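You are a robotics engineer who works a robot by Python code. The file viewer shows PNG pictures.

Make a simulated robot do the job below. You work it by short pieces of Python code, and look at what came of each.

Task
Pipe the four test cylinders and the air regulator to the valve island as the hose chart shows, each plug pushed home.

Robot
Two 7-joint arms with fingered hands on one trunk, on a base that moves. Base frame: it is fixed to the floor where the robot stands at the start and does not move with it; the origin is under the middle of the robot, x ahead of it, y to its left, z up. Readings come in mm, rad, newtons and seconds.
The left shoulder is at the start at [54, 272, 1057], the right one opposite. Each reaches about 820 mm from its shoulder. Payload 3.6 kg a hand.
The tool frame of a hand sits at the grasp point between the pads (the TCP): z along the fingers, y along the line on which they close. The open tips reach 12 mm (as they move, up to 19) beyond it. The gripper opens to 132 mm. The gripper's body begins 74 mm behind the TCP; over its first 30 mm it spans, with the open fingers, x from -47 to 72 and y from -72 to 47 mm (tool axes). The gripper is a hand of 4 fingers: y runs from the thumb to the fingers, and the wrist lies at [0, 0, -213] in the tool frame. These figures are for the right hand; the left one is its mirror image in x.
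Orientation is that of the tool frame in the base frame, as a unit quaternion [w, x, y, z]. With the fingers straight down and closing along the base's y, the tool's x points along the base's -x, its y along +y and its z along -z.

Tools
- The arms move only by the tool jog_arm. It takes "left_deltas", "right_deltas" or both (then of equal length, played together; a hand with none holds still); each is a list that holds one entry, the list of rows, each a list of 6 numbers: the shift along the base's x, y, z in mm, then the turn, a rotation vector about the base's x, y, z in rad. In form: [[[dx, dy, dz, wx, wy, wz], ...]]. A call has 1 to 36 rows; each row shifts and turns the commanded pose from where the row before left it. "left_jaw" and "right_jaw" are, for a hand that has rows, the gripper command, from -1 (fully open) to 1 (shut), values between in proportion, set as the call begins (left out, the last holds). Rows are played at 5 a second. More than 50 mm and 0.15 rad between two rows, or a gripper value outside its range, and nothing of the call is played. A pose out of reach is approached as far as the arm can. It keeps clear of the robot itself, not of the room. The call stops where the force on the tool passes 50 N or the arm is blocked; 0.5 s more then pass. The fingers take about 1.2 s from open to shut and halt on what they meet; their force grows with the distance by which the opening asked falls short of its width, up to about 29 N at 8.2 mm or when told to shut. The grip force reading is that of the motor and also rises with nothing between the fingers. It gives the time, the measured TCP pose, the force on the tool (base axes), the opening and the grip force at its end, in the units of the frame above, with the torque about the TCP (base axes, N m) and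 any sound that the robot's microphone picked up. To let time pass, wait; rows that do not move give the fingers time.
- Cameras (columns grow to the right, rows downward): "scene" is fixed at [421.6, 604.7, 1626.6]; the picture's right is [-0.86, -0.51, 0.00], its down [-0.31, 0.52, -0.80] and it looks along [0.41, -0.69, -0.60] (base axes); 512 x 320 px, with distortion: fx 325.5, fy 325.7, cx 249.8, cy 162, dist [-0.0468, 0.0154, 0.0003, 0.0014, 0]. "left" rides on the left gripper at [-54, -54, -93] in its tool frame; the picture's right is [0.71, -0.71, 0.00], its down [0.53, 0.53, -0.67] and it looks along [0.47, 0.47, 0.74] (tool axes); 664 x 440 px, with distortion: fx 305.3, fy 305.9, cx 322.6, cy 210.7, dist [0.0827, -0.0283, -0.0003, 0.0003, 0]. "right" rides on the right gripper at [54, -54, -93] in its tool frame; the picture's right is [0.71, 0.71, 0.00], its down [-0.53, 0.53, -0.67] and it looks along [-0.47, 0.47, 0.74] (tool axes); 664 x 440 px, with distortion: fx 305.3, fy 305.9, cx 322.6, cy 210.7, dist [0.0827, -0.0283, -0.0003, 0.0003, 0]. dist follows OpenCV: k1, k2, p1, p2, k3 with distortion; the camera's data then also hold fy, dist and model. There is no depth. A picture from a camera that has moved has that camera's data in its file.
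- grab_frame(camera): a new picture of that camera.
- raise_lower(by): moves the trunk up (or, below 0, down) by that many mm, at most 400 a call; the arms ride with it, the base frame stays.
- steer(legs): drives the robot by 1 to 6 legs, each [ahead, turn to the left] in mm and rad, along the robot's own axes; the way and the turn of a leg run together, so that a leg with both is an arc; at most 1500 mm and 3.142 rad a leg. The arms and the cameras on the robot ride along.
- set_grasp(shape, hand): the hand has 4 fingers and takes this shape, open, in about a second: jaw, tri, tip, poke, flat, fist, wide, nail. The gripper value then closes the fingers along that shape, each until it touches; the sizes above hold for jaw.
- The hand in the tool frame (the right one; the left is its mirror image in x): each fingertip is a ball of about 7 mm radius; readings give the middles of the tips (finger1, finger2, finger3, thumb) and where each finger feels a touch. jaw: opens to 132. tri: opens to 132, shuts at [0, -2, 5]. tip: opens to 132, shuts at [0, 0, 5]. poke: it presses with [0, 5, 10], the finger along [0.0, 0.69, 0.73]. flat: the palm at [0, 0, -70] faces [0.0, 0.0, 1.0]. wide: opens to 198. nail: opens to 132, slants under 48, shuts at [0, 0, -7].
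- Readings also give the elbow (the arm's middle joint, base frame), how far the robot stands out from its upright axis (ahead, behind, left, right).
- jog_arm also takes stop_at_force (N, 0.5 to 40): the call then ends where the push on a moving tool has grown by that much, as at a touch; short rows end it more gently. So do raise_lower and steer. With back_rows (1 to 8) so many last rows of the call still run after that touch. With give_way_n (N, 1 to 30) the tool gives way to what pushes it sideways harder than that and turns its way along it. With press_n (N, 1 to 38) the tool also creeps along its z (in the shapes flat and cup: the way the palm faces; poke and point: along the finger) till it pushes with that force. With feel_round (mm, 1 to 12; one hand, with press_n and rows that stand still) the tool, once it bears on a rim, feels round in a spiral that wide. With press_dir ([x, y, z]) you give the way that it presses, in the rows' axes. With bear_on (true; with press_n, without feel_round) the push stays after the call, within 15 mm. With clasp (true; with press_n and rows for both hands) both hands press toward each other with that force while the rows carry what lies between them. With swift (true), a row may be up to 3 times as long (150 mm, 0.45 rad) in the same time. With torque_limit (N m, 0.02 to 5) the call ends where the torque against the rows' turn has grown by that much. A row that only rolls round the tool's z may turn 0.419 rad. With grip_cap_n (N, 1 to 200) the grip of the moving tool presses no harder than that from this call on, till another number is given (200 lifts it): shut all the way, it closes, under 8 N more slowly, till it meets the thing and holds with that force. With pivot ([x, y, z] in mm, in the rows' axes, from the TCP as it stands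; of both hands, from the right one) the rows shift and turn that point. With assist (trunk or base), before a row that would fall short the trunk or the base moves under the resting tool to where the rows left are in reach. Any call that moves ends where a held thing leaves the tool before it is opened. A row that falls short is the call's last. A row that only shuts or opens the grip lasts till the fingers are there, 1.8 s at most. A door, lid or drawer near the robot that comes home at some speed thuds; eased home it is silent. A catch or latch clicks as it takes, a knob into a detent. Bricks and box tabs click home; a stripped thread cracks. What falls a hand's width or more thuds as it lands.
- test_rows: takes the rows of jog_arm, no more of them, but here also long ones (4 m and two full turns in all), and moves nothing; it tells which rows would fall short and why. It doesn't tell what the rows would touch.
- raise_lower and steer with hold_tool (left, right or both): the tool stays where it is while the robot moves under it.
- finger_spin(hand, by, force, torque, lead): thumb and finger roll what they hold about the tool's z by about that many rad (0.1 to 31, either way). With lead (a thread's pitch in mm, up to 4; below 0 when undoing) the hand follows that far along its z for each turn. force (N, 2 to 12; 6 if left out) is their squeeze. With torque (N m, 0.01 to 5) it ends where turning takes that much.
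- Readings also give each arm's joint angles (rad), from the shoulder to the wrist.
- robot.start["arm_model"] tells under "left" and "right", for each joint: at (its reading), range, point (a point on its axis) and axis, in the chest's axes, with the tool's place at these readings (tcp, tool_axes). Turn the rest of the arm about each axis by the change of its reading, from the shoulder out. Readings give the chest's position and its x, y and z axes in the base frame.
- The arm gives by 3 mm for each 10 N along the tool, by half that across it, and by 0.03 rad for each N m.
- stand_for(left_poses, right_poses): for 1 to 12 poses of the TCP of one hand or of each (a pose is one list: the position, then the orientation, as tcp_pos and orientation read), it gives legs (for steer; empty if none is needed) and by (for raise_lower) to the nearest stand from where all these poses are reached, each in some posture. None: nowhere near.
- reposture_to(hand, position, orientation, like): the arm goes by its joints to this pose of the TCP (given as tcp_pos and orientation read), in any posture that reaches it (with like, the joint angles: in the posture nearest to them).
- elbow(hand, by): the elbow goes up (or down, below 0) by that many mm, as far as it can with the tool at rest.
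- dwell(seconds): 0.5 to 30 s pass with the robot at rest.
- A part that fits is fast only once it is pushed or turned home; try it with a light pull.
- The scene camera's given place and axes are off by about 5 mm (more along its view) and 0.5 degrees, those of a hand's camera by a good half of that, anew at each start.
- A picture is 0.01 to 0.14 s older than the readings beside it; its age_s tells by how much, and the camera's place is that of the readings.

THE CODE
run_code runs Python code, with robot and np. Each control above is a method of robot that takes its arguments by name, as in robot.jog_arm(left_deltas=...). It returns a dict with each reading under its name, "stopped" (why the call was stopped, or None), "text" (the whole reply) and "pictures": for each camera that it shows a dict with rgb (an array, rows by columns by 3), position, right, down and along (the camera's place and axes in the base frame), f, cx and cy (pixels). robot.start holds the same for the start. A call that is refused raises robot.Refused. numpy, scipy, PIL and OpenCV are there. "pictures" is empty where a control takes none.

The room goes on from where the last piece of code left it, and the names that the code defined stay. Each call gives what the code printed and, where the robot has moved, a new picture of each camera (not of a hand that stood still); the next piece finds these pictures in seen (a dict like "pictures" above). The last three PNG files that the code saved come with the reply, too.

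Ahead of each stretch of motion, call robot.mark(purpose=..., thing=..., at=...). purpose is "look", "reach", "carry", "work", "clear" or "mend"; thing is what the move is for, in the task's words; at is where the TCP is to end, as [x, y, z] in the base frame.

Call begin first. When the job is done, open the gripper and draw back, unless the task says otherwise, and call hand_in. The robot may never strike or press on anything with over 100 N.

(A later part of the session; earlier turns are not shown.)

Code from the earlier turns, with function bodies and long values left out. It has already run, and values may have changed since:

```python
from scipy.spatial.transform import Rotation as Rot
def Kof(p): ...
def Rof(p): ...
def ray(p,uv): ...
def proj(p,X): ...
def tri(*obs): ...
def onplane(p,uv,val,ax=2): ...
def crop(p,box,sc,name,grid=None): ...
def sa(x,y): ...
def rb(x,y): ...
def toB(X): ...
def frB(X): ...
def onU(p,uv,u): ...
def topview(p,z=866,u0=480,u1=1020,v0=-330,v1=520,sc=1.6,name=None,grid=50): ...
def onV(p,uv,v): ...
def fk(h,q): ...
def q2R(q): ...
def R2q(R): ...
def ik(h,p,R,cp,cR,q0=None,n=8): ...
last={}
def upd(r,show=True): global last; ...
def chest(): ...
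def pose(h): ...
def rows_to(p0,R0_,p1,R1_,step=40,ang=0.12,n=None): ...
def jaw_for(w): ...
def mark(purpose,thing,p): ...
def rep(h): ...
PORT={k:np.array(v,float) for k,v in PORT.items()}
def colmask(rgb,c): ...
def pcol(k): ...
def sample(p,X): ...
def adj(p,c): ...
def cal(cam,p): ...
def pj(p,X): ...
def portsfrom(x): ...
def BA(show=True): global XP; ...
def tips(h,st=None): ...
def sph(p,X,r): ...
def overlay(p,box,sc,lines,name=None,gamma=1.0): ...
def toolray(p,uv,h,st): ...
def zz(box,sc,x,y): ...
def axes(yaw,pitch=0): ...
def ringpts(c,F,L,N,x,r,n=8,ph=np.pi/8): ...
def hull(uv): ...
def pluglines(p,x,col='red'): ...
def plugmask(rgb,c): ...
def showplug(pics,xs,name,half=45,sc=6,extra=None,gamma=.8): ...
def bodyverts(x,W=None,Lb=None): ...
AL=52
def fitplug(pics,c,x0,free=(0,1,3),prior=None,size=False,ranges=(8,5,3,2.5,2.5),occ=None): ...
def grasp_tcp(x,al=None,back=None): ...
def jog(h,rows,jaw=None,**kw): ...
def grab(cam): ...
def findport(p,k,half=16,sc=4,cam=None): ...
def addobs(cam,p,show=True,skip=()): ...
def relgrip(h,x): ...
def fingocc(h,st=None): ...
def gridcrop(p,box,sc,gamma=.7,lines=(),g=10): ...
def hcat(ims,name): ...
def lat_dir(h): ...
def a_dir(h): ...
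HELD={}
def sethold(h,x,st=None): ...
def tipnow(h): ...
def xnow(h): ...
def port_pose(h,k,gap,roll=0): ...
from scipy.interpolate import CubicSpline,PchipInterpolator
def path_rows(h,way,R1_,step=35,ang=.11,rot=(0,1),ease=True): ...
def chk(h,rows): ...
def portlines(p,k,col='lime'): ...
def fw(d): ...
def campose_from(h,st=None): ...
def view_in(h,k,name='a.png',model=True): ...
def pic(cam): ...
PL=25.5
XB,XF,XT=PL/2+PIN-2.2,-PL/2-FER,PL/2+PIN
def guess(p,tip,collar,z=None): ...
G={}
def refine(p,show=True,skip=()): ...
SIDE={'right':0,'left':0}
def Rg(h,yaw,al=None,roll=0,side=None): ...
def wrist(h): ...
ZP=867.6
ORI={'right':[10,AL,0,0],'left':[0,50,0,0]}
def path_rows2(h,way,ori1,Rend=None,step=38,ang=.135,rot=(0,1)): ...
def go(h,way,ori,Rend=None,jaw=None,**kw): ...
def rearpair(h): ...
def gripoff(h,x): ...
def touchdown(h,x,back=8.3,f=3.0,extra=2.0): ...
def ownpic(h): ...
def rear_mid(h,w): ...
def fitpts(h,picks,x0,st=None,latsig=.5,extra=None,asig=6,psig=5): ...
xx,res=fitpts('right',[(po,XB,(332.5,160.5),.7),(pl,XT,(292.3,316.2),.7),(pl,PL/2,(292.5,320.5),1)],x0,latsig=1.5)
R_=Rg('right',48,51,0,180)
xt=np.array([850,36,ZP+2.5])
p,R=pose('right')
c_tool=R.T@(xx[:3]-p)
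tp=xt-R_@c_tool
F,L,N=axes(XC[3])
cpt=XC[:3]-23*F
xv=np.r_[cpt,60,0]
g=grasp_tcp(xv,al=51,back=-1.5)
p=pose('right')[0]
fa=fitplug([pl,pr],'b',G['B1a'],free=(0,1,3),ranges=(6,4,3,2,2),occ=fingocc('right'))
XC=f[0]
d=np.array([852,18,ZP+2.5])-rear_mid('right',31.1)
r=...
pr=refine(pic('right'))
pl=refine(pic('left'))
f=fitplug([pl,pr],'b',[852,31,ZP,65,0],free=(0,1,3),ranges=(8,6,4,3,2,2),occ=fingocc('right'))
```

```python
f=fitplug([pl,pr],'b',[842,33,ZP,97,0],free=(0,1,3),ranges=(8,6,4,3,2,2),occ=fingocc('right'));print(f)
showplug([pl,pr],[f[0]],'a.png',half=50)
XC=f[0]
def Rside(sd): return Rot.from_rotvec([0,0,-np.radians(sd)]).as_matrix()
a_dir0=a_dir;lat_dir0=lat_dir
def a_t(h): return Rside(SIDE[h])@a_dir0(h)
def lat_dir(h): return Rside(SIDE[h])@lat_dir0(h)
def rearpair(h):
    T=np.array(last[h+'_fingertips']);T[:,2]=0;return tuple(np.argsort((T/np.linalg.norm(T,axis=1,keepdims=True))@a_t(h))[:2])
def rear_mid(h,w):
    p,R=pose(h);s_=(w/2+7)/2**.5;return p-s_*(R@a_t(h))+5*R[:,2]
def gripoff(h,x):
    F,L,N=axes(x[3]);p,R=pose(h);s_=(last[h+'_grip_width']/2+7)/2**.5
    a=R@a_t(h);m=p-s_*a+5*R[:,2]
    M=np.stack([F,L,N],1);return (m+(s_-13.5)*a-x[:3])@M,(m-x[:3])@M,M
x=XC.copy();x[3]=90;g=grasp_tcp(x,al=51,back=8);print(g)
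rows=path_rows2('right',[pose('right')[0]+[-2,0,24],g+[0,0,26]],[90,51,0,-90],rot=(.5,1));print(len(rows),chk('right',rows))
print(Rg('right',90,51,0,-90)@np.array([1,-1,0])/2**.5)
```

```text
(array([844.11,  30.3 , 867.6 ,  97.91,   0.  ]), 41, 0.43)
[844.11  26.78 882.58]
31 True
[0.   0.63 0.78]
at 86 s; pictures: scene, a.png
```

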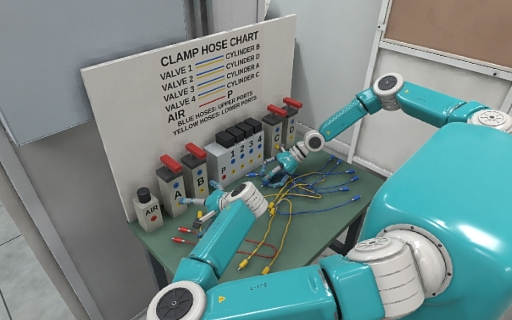

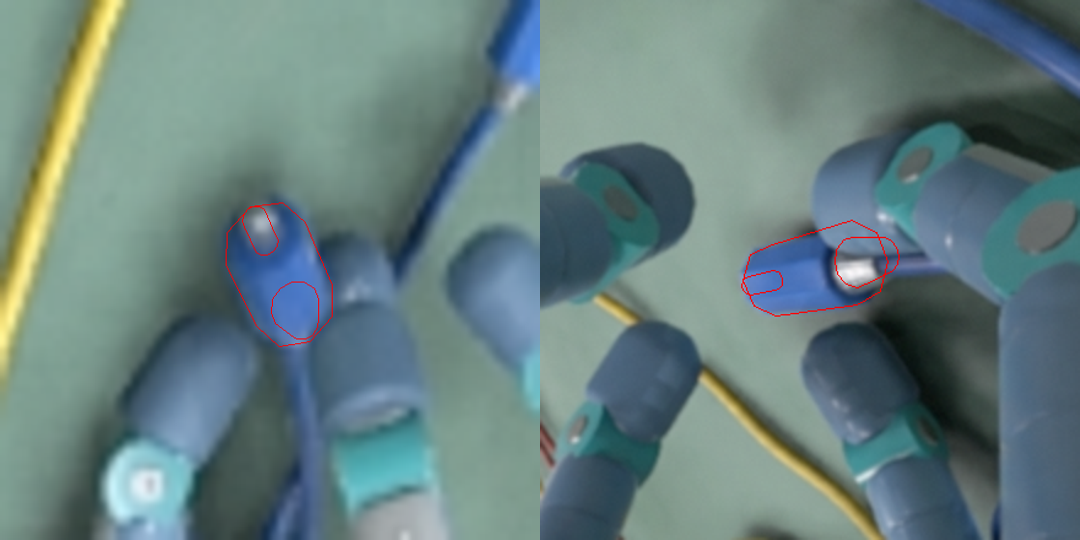

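```python
def path_rows2(h,way,ori1,Rend=None,step=38,ang=.135,rot=(0,1),pre=()):
    p0,R0_=pose(h);p0=p0+sum((np.array(d,float) for d in pre),np.zeros(3));W=np.array([p0]+[np.array(w,float) for w in way]);sl=np.r_[0,np.cumsum(np.linalg.norm(np.diff(W,axis=0),axis=1)+1e-6)]
    cs=PchipInterpolator(sl/sl[-1],W);o0=np.array(ORI[h],float);o1=np.array(ori1,float)
    Rf=lambda o:Rg(h,o[0],o[1],o[2],o[3])
    e0=Rot.from_matrix(Rf(o0).T@R0_).as_rotvec();e1=np.zeros(3) if Rend is None else Rot.from_matrix(Rf(o1).T@Rend).as_rotvec()
    assert np.linalg.norm(e0)<.6,e0
    for n in range(1,37-len(pre)):
        t=np.linspace(0,1,n+1)
        if n>2:
            w=np.ones(n);w[0]=w[-1]=.5
            if n>6:w[1]=w[-2]=.85
            t=np.r_[0,np.cumsum(w)]/w.sum()
        P=cs(t);a=np.clip((t-rot[0])/(rot[1]-rot[0]),0,1)
        Rs=[Rf(o0+(o1-o0)*x)@Rot.from_rotvec(e0+(e1-e0)*x).as_matrix() for x in a]
        dR=np.array([Rot.from_matrix(b@a_.T).as_rotvec() for a_,b in zip(Rs,Rs[1:])]);dP=np.diff(P,axis=0)
        if np.linalg.norm(dP,axis=1).max()<=step and np.linalg.norm(dR,axis=1).max()<=ang:break
    return [fw(d) for d in pre]+[np.r_[frB(d),frB(w)] for d,w in zip(dP,dR)]
class Stop(Exception):pass
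def go(h,way,ori,Rend=None,jaw=None,**kw):
    rows=path_rows2(h,way,ori,Rend,**{k:kw.pop(k) for k in('step','ang','rot','pre') if k in kw});print(len(rows),'rows')
    assert chk(h,rows)
    r=jog(h,rows,jaw=jaw,**kw)
    if r['stopped']:raise Stop(r['stopped'])
    ORI[h]=list(ori);SIDE[h]=ori[3]
    print('err',pose(h)[0]-way[-1],np.degrees(Rot.from_matrix(pose(h)[1]@(Rg(h,*ori) if Rend is None else Rend).T).as_rotvec()))
    return r
mark('reach','blue hose plug',g)
r=go('right',[g+[-1,0,24]],[90,51,0,-90],pre=[(-1.5,0,9),(0,0,14)],ang=.145)
pr=refine(pic('right'));pl=refine(pic('left'))
f=fitplug([pl,pr],'b',XC,free=(0,1,3),ranges=(8,6,4,3,2,2),occ=fingocc('right'));print(f)
relgrip('right',f[0])
showplug([pl,pr],[f[0]],'a.png',half=50)
```

```text
17 rows
t 90.0 stopped None
right tcp [844.34  25.88 906.2 ] F [-0.12  0.07  0.7 ] w 31.1 ff 0.1 q [ 1.11  0.52 -1.07  0.99 -1.08  1.   -2.05]
err [ 1.22 -0.9  -0.38] [-0.07 -0.1   0.42]
refined by ['2y', '3y', '4y'] [ 0.08 -0.2  -0.03] [-1.16 -0.99  1.26]
refined by ['Ay', 'Ab', 'By', 'Bb', 'P', '1y', '1b', '2y', '2b', '3y', '3b', '4y', '4b', 'Cb'] [ 0.03  0.06 -0.17] [-0.35 -0.12  0.  ]
(array([845.32,  32.1 , 867.6 ,  97.03,   0.  ]), 92, 0.18)
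tips rel plug (along,left,up)
 [[  5.62 -16.47  48.19]
 [-14.14 -14.08  23.36]
 [ -9.66  18.92  22.68]
 [  9.7   16.44  47.83]]
at 90 s; pictures: scene, right, a.png
```

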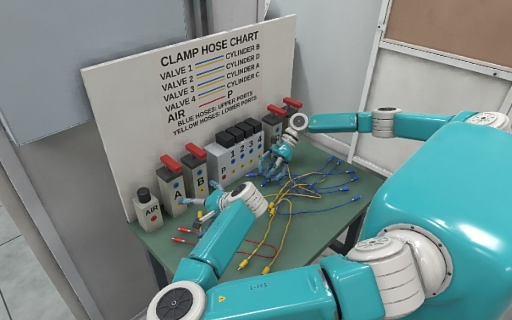

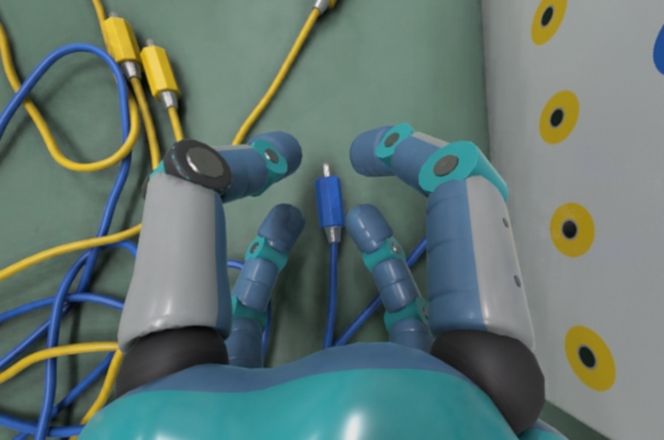

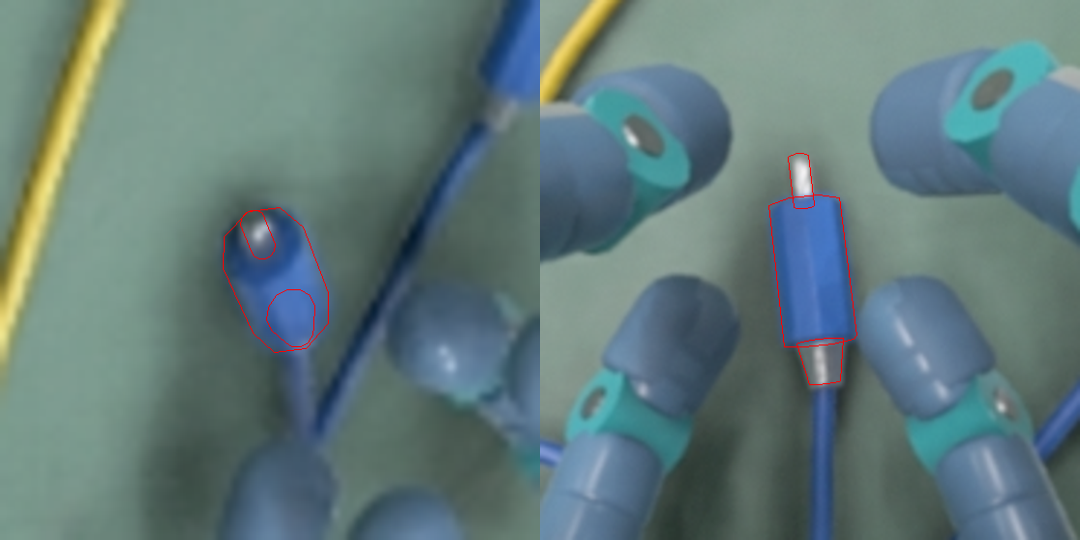

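```python
XC=f[0];x=XC.copy();x[3]=94;g=grasp_tcp(x,al=52,back=8.3)
r=go('right',[g+[0,0,6]],[94,52,0,-90],step=10,jaw=None)
r=touchdown('right',XC,f=3.5)
r=jog('right',[np.zeros(6)]*3,jaw=1);print(last['right_fingertips'])
po=ownpic('right')
gridcrop(po,(260,120,390,250),7).save('a.png')
```

```text
2 rows
t 90.9 stopped None
right tcp [844.48  29.23 889.  ] F [ 0.77  0.21 -0.1 ] w 31.1 ff 0.1 q [ 1.11  0.44 -1.04  0.82 -1.04  1.08 -2.21]
err [-1.12  1.17  0.34] [ 0.22 -0.16 -0.14]
corr [ 1.52 -1.06  0.  ] down 7.134925433977651
t 92.2 stopped None
right tcp [845.06  26.28 882.6 ] F [0.09 0.44 2.1 ] w 31.1 ff 0.1 q [ 1.11  0.42 -1.04  0.78 -1.04  1.09 -2.23]
   right_touch: [-, [-3.6, 26.7, 8.7], [-26.8, 4.0, 8.8], -]
grip offset [-10.08   1.16   1.27] [-11.58   1.23  -0.66]
t 94.3 stopped None
right tcp [846.24  26.49 882.  ] F [-0.07 -0.12  0.4 ] w 0.0 ff 21.4 q [ 1.11  0.42 -1.04  0.78 -1.04  1.09 -2.23]
   right_touch: [-, [-2.9, 14.5, 7.5], [-12.0, 3.5, 7.8], -]
[[6.0, -0.1, 10.0], [0.5, 15.3, 4.2], [-14.0, -0.3, 3.8], [0.6, 0.2, 4.7]]
at 94 s; pictures: scene, right, a.png
```

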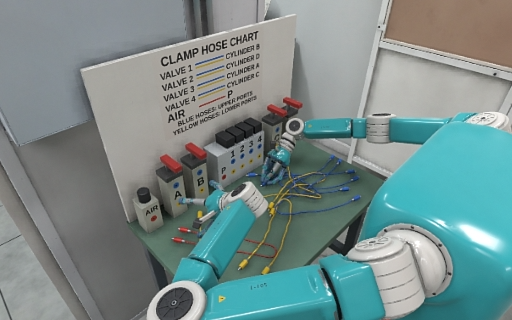

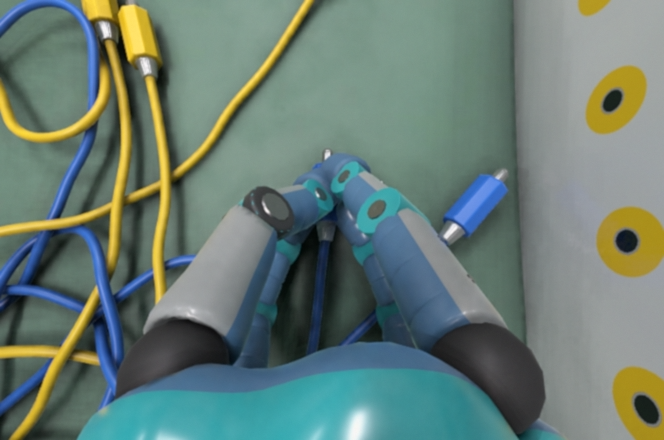

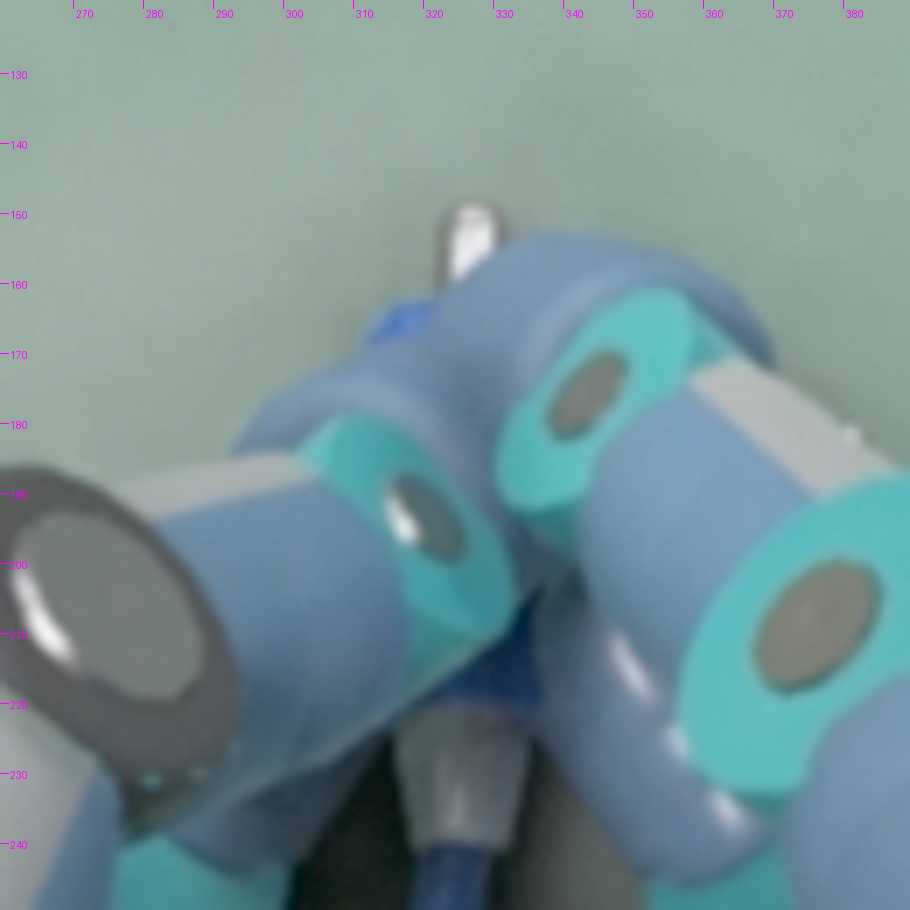

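```python
mark('carry','blue hose plug',(905,-126,997))
r=jog('right',[fw([0,0,1]),fw([0,0,4]),fw([-2,-2,7]),fw([-4,-4,9])]);print(last['right_fingertips'])
po=ownpic('right');pl=refine(pic('left'))
c=pj(pl,frB(pose('right')[0])).astype(int)
hcat([gridcrop(po,(280,135,380,250),6),gridcrop(pl,(c[0]-30,c[1]-40,c[0]+30,c[1]+20),12)],'a.png')
```

```text
t 95.6 stopped None
right tcp [840.5   21.23 903.3 ] F [ 0.14  0.66 -0.7 ] w 0.0 ff 20.6 q [ 1.11  0.49 -1.04  0.92 -1.05  1.07 -2.15]
   right_touch: [-, [-2.2, 13.9, 9.9], [-11.8, 4.2, 10.9], -]
[[6.0, -0.1, 10.0], [0.5, 15.3, 4.2], [-13.2, -0.3, 5.2], [-0.1, 0.9, 5.7]]
refined by ['Ay', 'Ab', 'By', 'Bb', 'P', '1y', '1b', '2y', '2b', '3y', '3b', '4y', '4b', 'Cb'] [ 0.02  0.05 -0.16] [-0.34 -0.02  0.05]
at 96 s; pictures: scene, right, a.png
```

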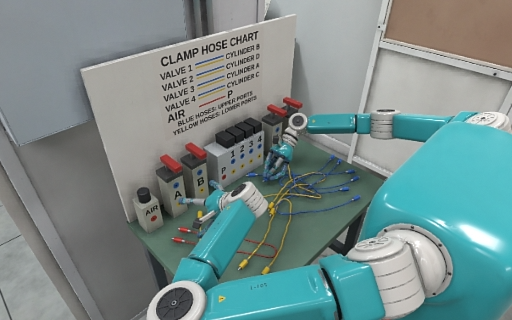

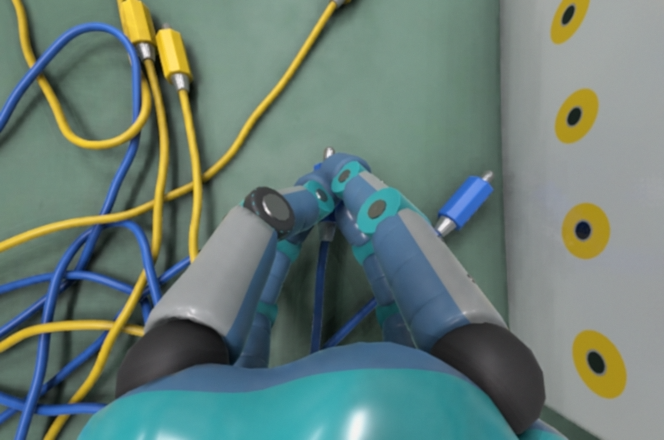

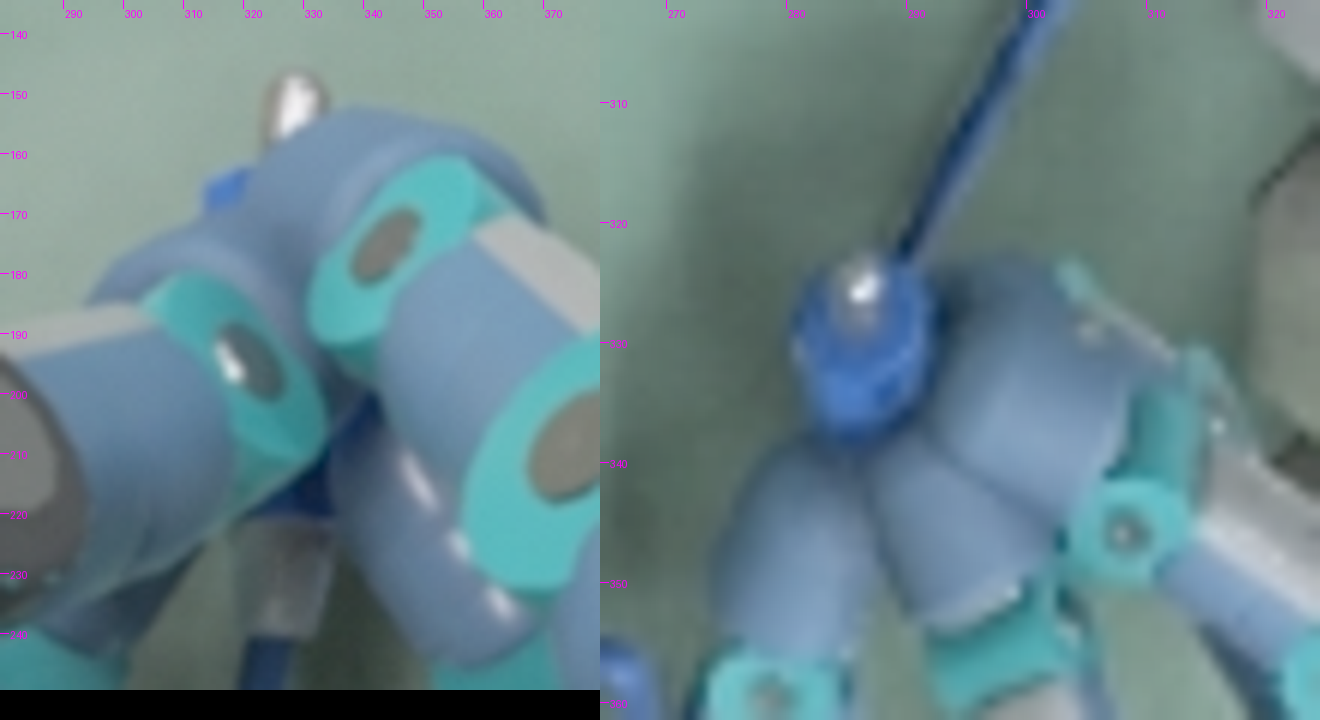

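```python
x0=XC+np.r_[pose('right')[0]-[846.24,26.49,882],0,0]
xx,res=fitpts('right',[(po,XT,(329.2,146),.7),(po,XF,(324.7,240.3),.7),(po,-PL/2,(326,221),1),(pl,XB,(286.2,326.0),.7),(pl,PL/2,(286.2,328.3),1)],x0,latsig=1.5,asig=15);print(x0,xx,res);relgrip('right',xx)
showplug([po,pl],[xx],'a.png',half=30,extra=lambda p:[(sph(p,X,7),'white') for X in tips('right')])
```

```text
[839.58  26.84 888.9   97.03   0.  ] [840.8   25.77 888.87  91.35   4.16] [-0.19  0.71  0.04 -1.72 -0.49  1.33  0.25  0.22  0.4   0.46 -2.39 -0.38  0.28  0.25 -0.21 -0.01]
tips rel plug (along,left,up)
 [[  7.02  -3.3   11.21]
 [ -6.86 -10.91   4.13]
 [ -6.14   9.86   4.47]
 [  0.31   0.01  10.37]]
at 96 s; pictures: a.png
```

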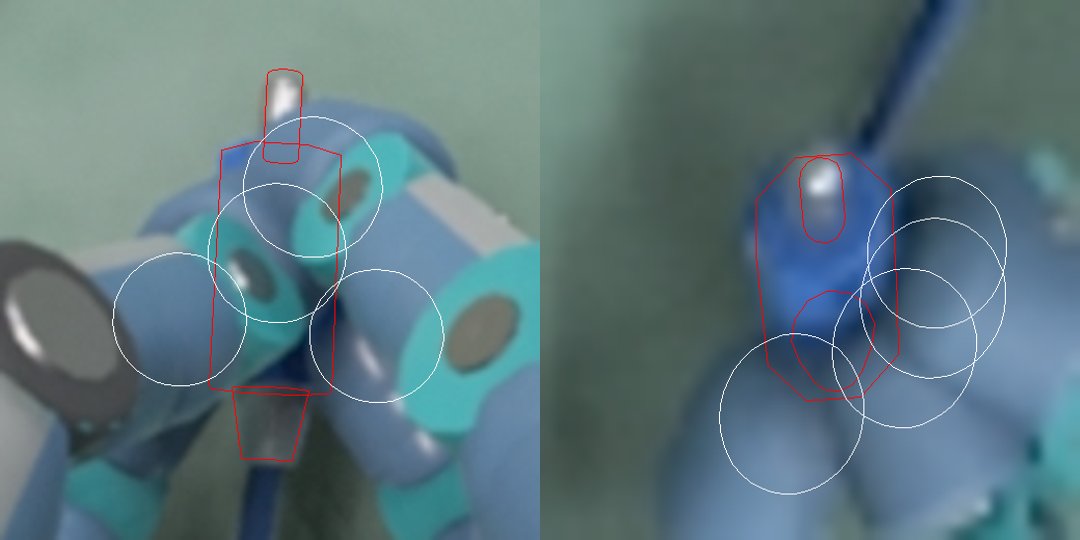

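```python
mark('mend','blue hose plug',(840.5,21,878))
r=jog('right',[fw([0,0,-9])]*2+[fw([0,0,-2])]*6,stop_at_force=14);print(last['right_fingertips'])
po=ownpic('right');pl=refine(pic('left'))
c=pj(pl,frB(pose('right')[0])).astype(int)
hcat([gridcrop(po,(280,135,380,250),6),gridcrop(pl,(c[0]-30,c[1]-40,c[0]+30,c[1]+20),12)],'a.png')
print(toB(tips('right')))
```

```text
t 98.3 stopped stopped in row 8 (right hand): the force on the tool changed by as much as was asked; the commanded pose now lies on the row's line, as far along as the tool got
right tcp [840.04  21.42 881.6 ] F [-0.71  0.33  2.8 ] w 0.0 ff 28.8 q [ 1.09  0.45 -1.04  0.84 -1.04  1.08 -2.22]
   right_touch: [-, [-2.9, 14.0, 10.1], [-11.7, 4.3, 10.5], -]
[[6.0, -0.1, 10.0], [0.1, 15.0, 5.2], [-13.2, -0.3, 5.2], [-0.1, 0.9, 5.7]]
refined by ['Ay', 'Ab', 'By', 'Bb', 'P', '1y', '1b', '2y', '2b', '3y', '3b', '4y', '4b', 'Cb'] [ 0.02  0.09 -0.06] [-0.08 -0.14  0.46]
[[843.48  32.24 878.94]
 [850.91  19.87 870.13]
 [830.67  19.32 871.15]
 [840.34  25.54 877.57]]
at 98 s; pictures: scene, right, a.png
```

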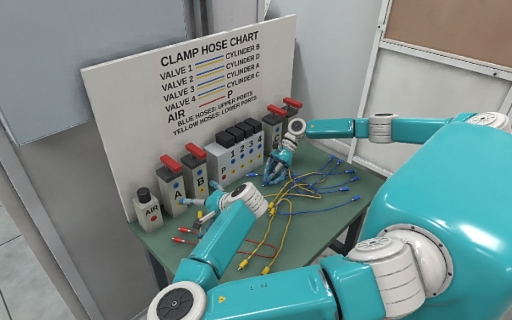

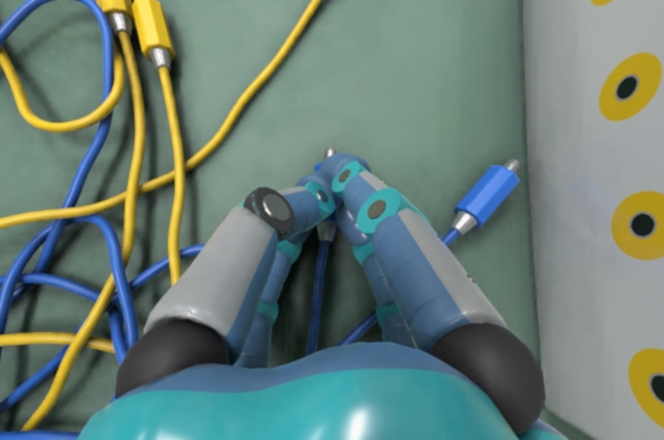

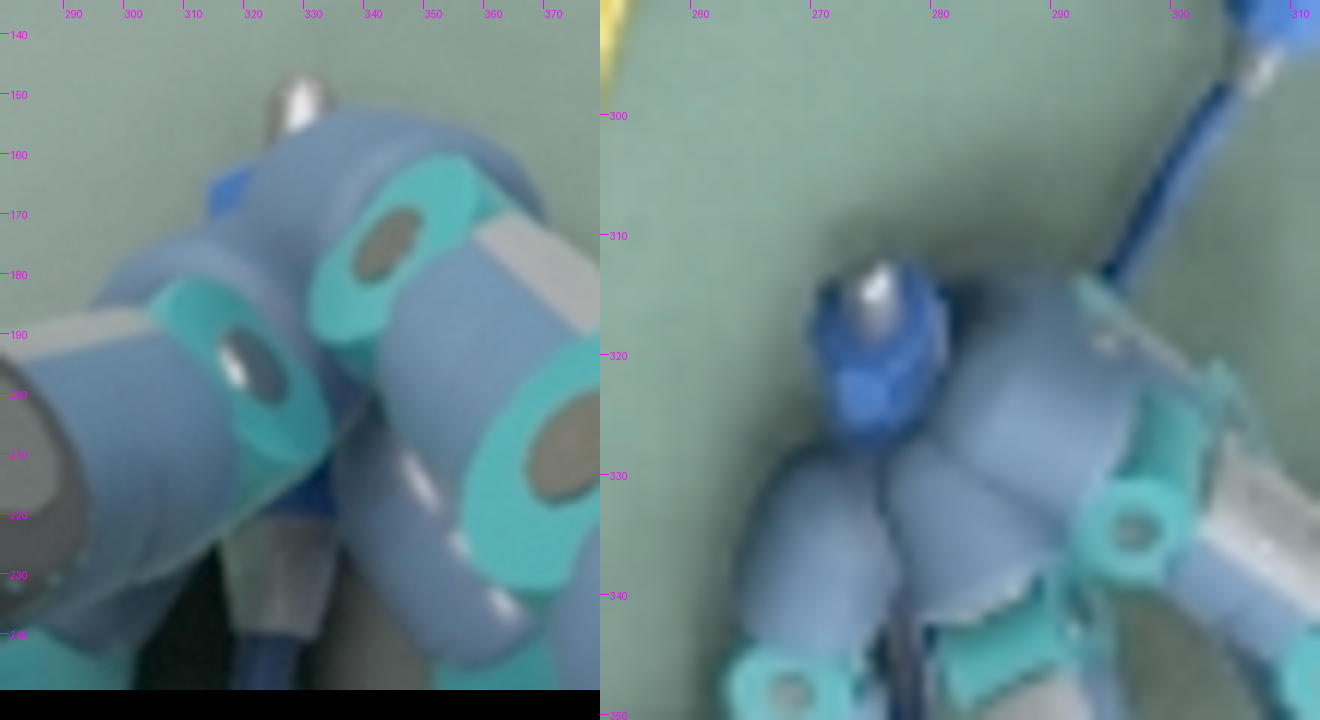

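```python
xx2,res=fitpts('right',[(po,XT,(329.7,146.6),.7),(po,XF,(324.3,240.5),.7),(po,-PL/2,(326,221),1),(pl,XB,(275.6,314.8),.7),(pl,PL/2,(275.6,317.3),1)],[840.5,26,ZP,91,0],latsig=2,asig=5,psig=2);print(xx2,res);relgrip('right',xx2)
sethold('right',xx2)
def port_pose(h,k,gap,roll=0,al=None):
    R=Rg(h,0,al or AL,roll);F=R@HELD[h][1];ax=np.cross(F,[1,0,0]);R=Rot.from_rotvec(ax/np.linalg.norm(ax)*np.arccos(np.clip(F[0],-1,1))).as_matrix()@R
    return PORT[k]-[gap,0,0]-R@HELD[h][0],R
mark('carry','blue hose plug to cylinder C',(905,-126,997))
r=go('right',[(842,5,925),(850,-30,945)],[20,52,0,-90],pre=[(0,0,4),(0,0,8)],step=25,ang=.12)
po=ownpic('right');pl=refine(pic('left'));ps=pic('scene');print(last['right_fingertips'])
x=xnow('right');print(x)
showplug([po,pl,ps],[x],'a.png',half=30)
```

```text
[840.62  25.88 867.79  90.64   2.59] [ 0.84  0.52  0.48 -1.72 -0.34  1.43 -0.95  1.17 -0.25  1.14  1.64 -0.07  0.52  0.06 -0.06  0.09]
tips rel plug (along,left,up)
 [[  6.83  -2.93  10.86]
 [ -6.01 -10.22   2.62]
 [ -6.29  10.02   3.65]
 [  0.1    0.29   9.78]]
held tip [ 5.79 -2.78 28.9 ] axis [ 0.5  -0.41  0.76]
15 rows
t 101.6 stopped None
right tcp [850.62 -30.4  944.6 ] F [ 0.94  0.35 -0.1 ] w 0.0 ff 20.1 q [ 0.98  0.7  -1.09  1.81 -2.73  1.06  0.29]
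   right_touch: [-, [-2.5, 14.5, 10.1], [-11.3, 4.6, 11.2], -]
err [ 0.62 -0.4  -0.4 ] [ 0.32  0.28 -0.24]
refined by ['Ay', 'Ab', 'By', 'Bb', 'P', '1y', '1b', '2y', '2b', '3y', '3b', '4y', '4b', 'Cb', 'Db'] [ 0.01  0.1  -0.08] [-0.12 -0.19  0.45]
[[7.1, 0.5, 9.3], [0.1, 15.0, 5.2], [-13.2, -0.3, 5.2], [-0.1, 0.9, 5.7]]
[854.88 -29.64 930.74  16.37   1.96]
at 102 s; pictures: scene, right, a.png
```

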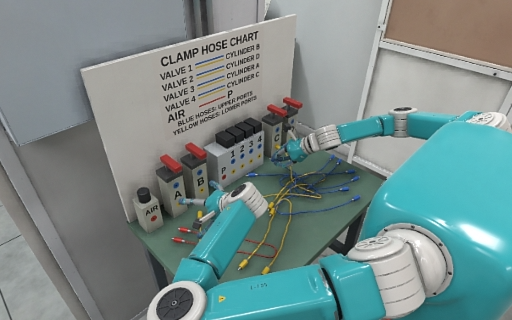

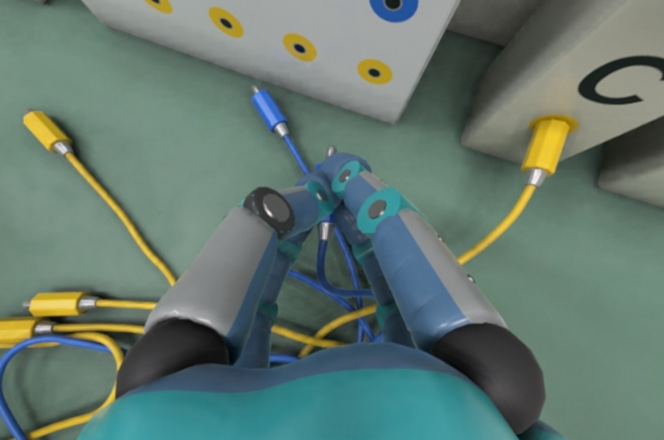

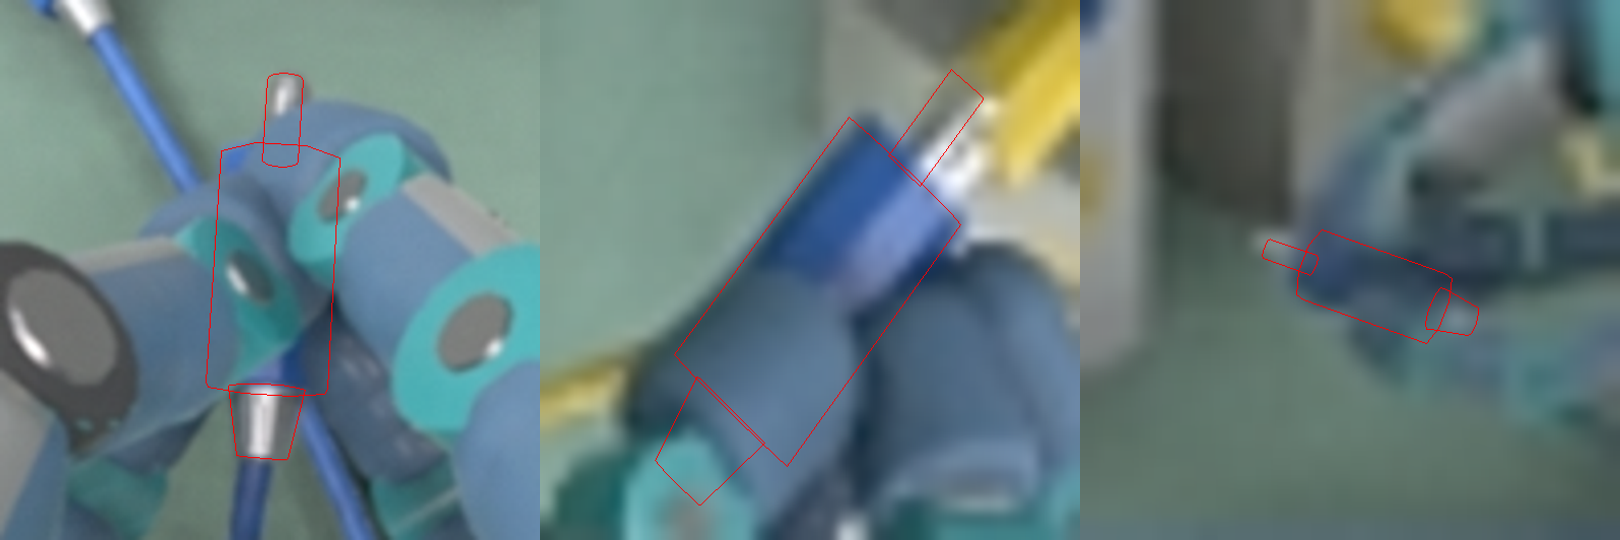

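```python
c=pj(pl,frB(x[:3])).astype(int);print(c)
hcat([gridcrop(po,(290,135,370,250),6),gridcrop(pl,(c[0]-20,c[1]-22,c[0]+20,c[1]+18),18,g=5,gamma=.9)],'a.png')
```

```text
[320 365]
at 102 s; pictures: a.png
```

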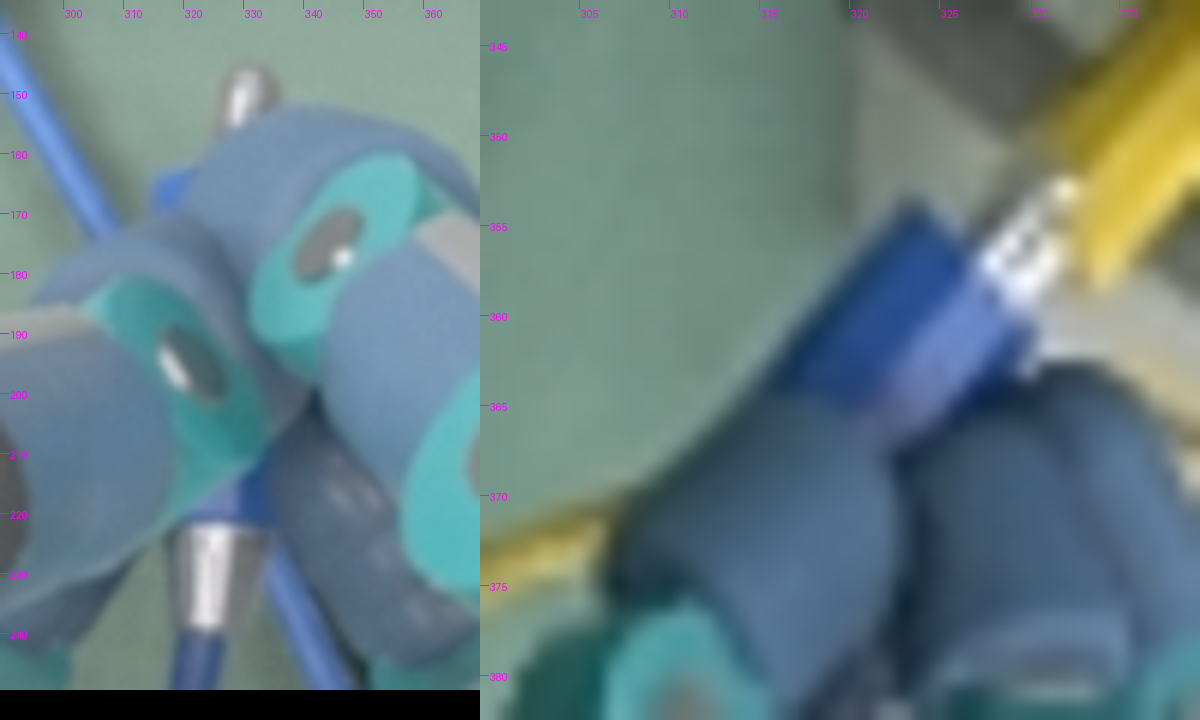

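```python
xx,res=fitpts('right',[(po,XT,(331,145.2),.7),(po,XF,(322.8,239.8),.7),(po,-PL/2,(324.8,221.7),1),(pl,XT,(332.2,352.4),.6),(pl,PL/2,(327.0,357.6),.6)],x,latsig=2,asig=6,psig=1.2);print(xx,res);relgrip('right',xx)
f=fitplug([pl],'b',xx,free=(2,4),ranges=(2,2),occ=fingocc('right'),prior=[1,1,1,3,3]);print(f)
showplug([po,pl,ps],[xx],'a.png',half=30)
sethold('right',xx)
tp,tR=port_pose('right','Cb',8);print(tp)
rows=path_rows2('right',[(872,-105,990),tp],[0,52,0,-90],tR,step=30);print(len(rows),chk('right',rows))
```

```text
[854.9  -29.41 931.05  14.98   6.26] [ 0.11  0.3   0.42 -1.17 -0.28  0.51 -0.8   0.15 -0.16  0.91  1.76 -0.23  0.72  0.02  0.19  0.27]
tips rel plug (along,left,up)
 [[  7.43  -4.34  10.69]
 [ -5.67 -10.61   2.61]
 [ -6.34   9.61   3.94]
 [  0.72  -0.05   9.44]]
(array([854.9 , -29.41, 931.31,  14.98,   6.62]), 9, 0.07)
held tip [ 7.08 -3.64 27.62] axis [ 0.55 -0.44  0.71]
[ 900.83 -125.99  999.75]
6 True
at 102 s; pictures: scene, a.png
```

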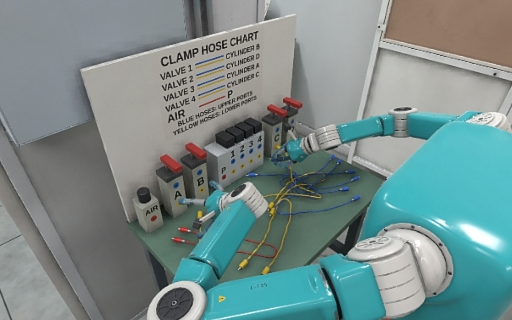

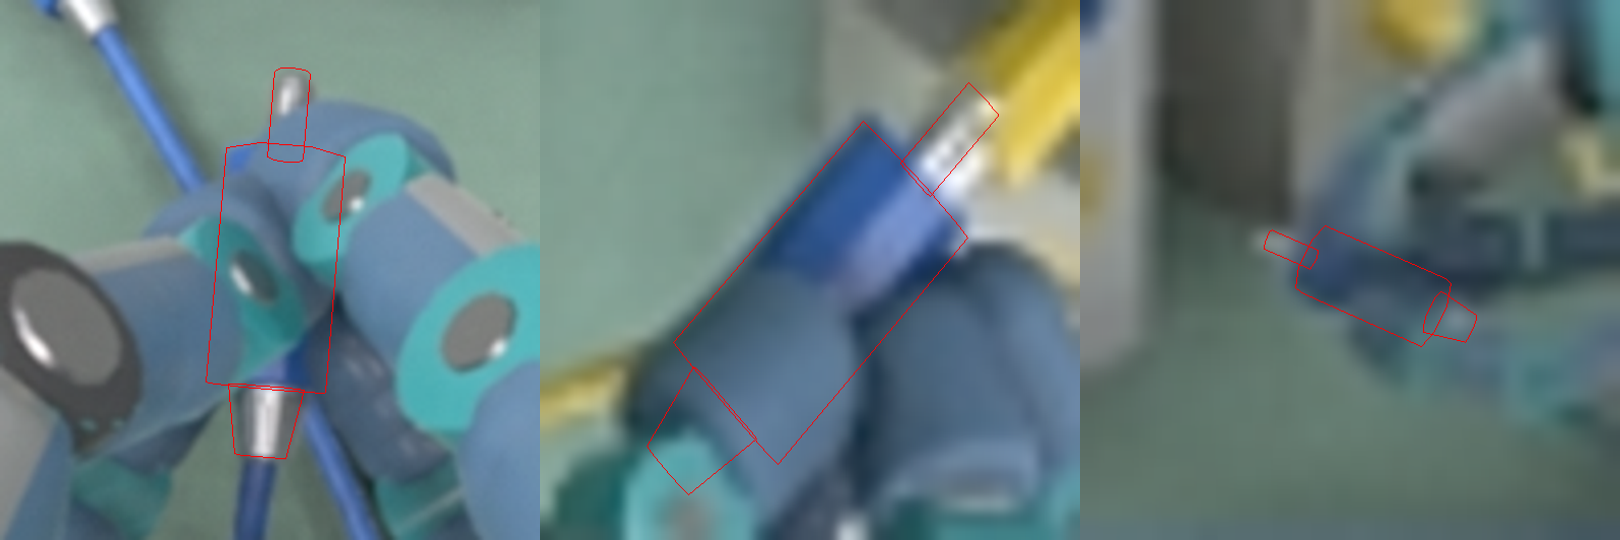

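```python
mark('carry','blue hose plug to cylinder C',tp)
r=go('right',[(872,-105,990),tp],[0,52,0,-90],tR,step=28)
po=ownpic('right');pl=refine(pic('left'));ps=pic('scene');print(last['right_fingertips'])
x=xnow('right');print(x,tipnow('right')[0]-PORT['Cb'])
c=pj(pl,frB(x[:3])).astype(int)
hcat([gridcrop(po,(290,120,370,250),6,lines=pluglines(po,x)+portlines(po,'Cb')),gridcrop(pl,(c[0]-15,c[1]-22,c[0]+25,c[1]+18),18,g=5,gamma=.9,lines=pluglines(pl,x)+portlines(pl,'Cb'))],'a.png')
topview(ps,z=866,u0=540,u1=940,v0=-330,v1=230,sc=2.4,name='b.png')
```

```text
6 rows
t 103.2 stopped None
right tcp [ 900.74 -127.79  999.1 ] F [-0.84  1.22 -0.7 ] w 0.0 ff 20.3 q [ 1.11  0.83 -1.    1.69 -2.46  1.2   0.25]
   right_touch: [-, [-2.1, 13.9, 9.2], [-12.6, 3.3, 11.2], -]
err [-0.09 -1.79 -0.65] [-0.09 -0.03  0.25]
refined by ['Ay', 'Ab', 'By', 'Bb', 'P', '1y', '1b', '2y', '2b', '3y', '3b', '4y', '4b', 'Cb', 'Dy'] [ 0.02  0.1  -0.09] [-0.13 -0.17  0.49]
[[7.1, 0.5, 9.3], [0.1, 15.0, 5.2], [-13.2, -0.3, 5.2], [-0.1, 0.9, 5.7]]
[ 903.64 -128.11  985.16    0.25    0.03] [-8.08 -1.71 -0.64]
at 104 s; pictures: scene, right, a.png, b.png
```

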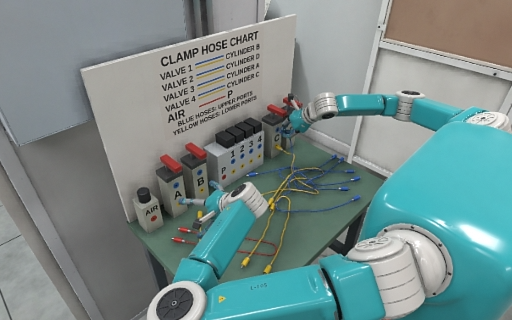

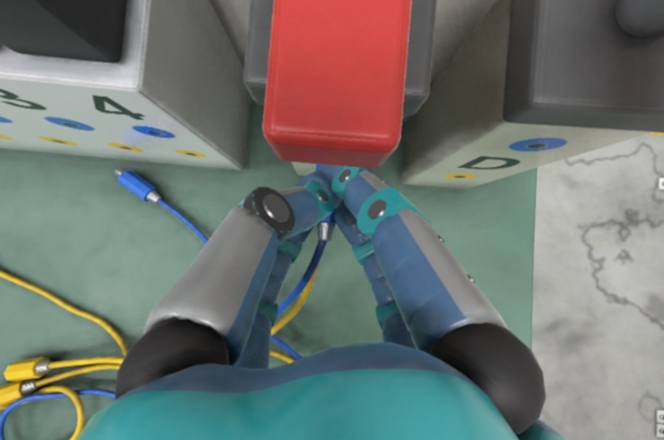

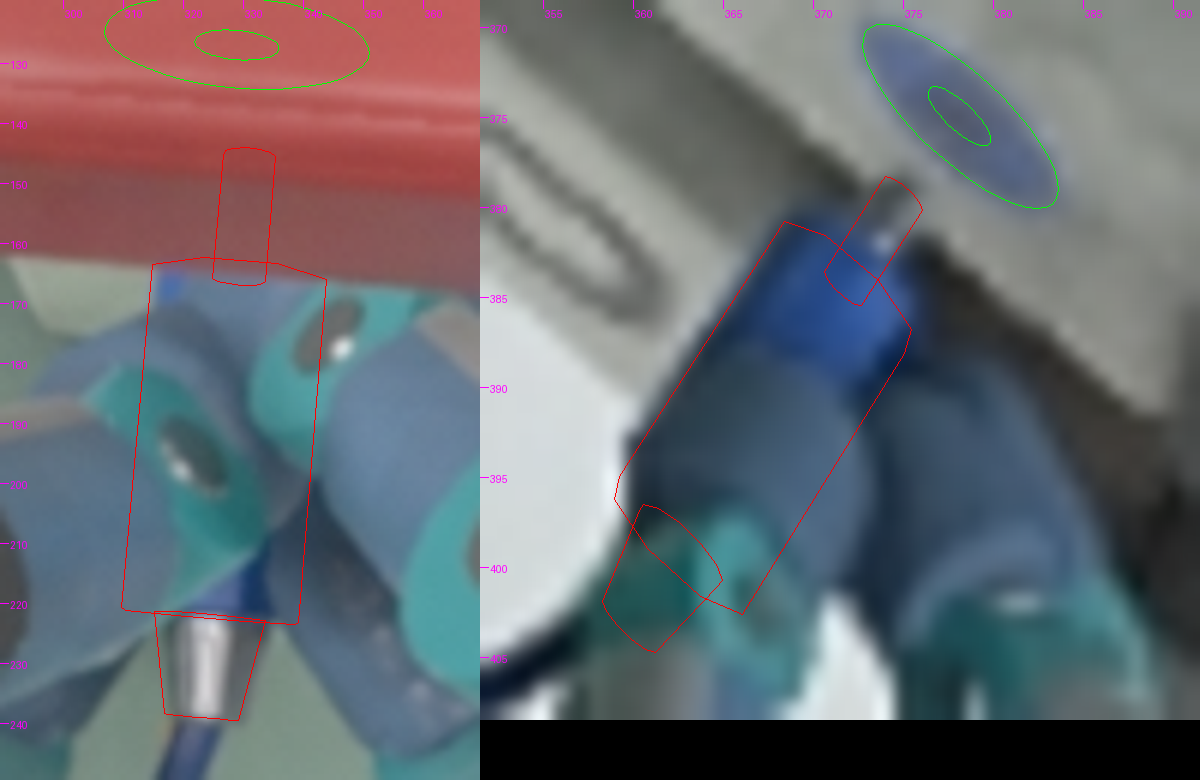

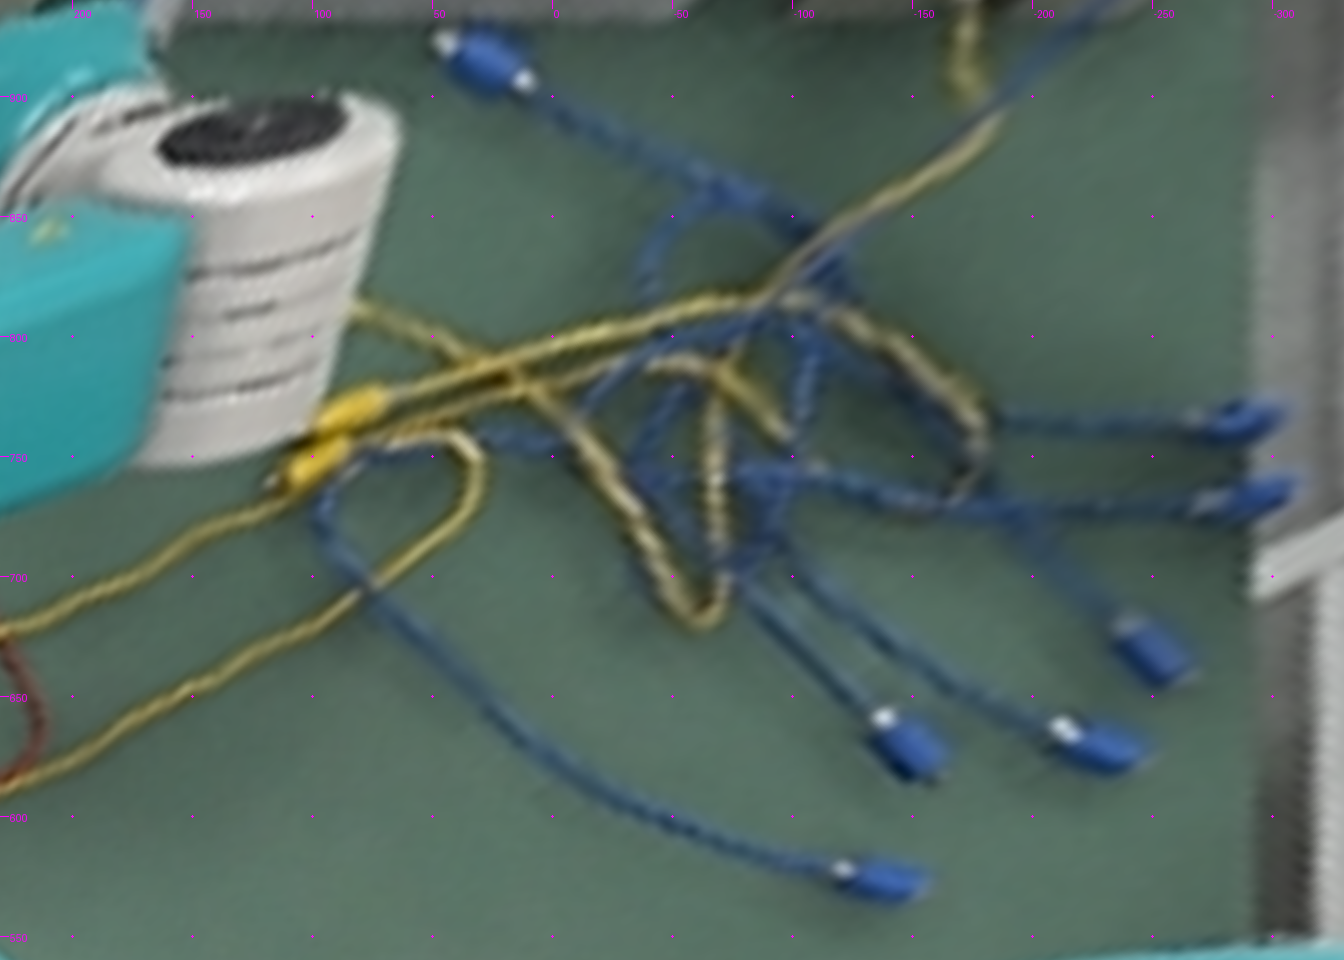

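```python
def tip_refined(h,po,**kw):
    pr=refine(po,**kw);t=frB(tipnow(h)[0]);c=(t-po['position'])@Rof(po);return toB(pr['position']+Rof(pr)@c)
t=tip_refined('right',po);print(t-PORT['Cb'])
e=PORT['Cb']-(t+tipnow('right')[0])/2-[0,0,.3];print(e)
def push(h,k,e,depth=8.2,over=6.5,fmax=24):
    mark('work','plug into port '+k,pose(h)[0]+[e[0]+depth,e[1],e[2]])
    a=max(e[0]-4,1.0);rest=e[0]-a+depth+over;n=int(np.ceil(rest/2.6))
    r=jog(h,[fw([a,e[1],e[2]])]+[fw([rest/n,0,0])]*n,stop_at_force=fmax)
    print('tip-port',tipnow(h)[0]-PORT[k],'torque',last[h+'_torque'],last[h+'_fingertips']);return r
r=push('right','Cb',e,fmax=20)
po=ownpic('right');pl=refine(pic('left'));x=xnow('right');c=pj(pl,frB(x[:3])).astype(int)
hcat([gridcrop(po,(290,120,370,250),6,lines=pluglines(po,x)+portlines(po,'Cb')),gridcrop(pl,(c[0]-15,c[1]-22,c[0]+25,c[1]+18),18,g=5,gamma=.9,lines=pluglines(pl,x)+portlines(pl,'Cb'))],'a.png')
```

```text
refined by ['Dy', 'Db'] [-0.03 -0.23 -0.05] [-0.3  -0.87 -0.79]
[-7.41 -0.75  0.18]
[ 7.74  1.23 -0.07]
t 105.9 stopped None
right tcp [ 920.84 -125.13 1000.  ] F [-1.77  0.05  2.  ] w 0.0 ff 21.4 q [ 1.14  0.79 -1.    1.59 -2.44  1.16  0.2 ]
tip-port [12.02  0.98  0.27] torque [0.0, 0.07, -0.05] [[1.5, 0.0, 7.6], [0.5, 16.0, 5.2], [-5.5, -0.1, 0.5], [0.5, 11.4, -0.8]]
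refined by ['Ay', 'Ab', 'By', 'Bb', 'P', '1y', '1b', '2y', '2b', '3y', '3b', '4y', '4b', 'Dy'] [ 0.01  0.1  -0.08] [-0.12 -0.17  0.41]
at 106 s; pictures: scene, right, a.png
```

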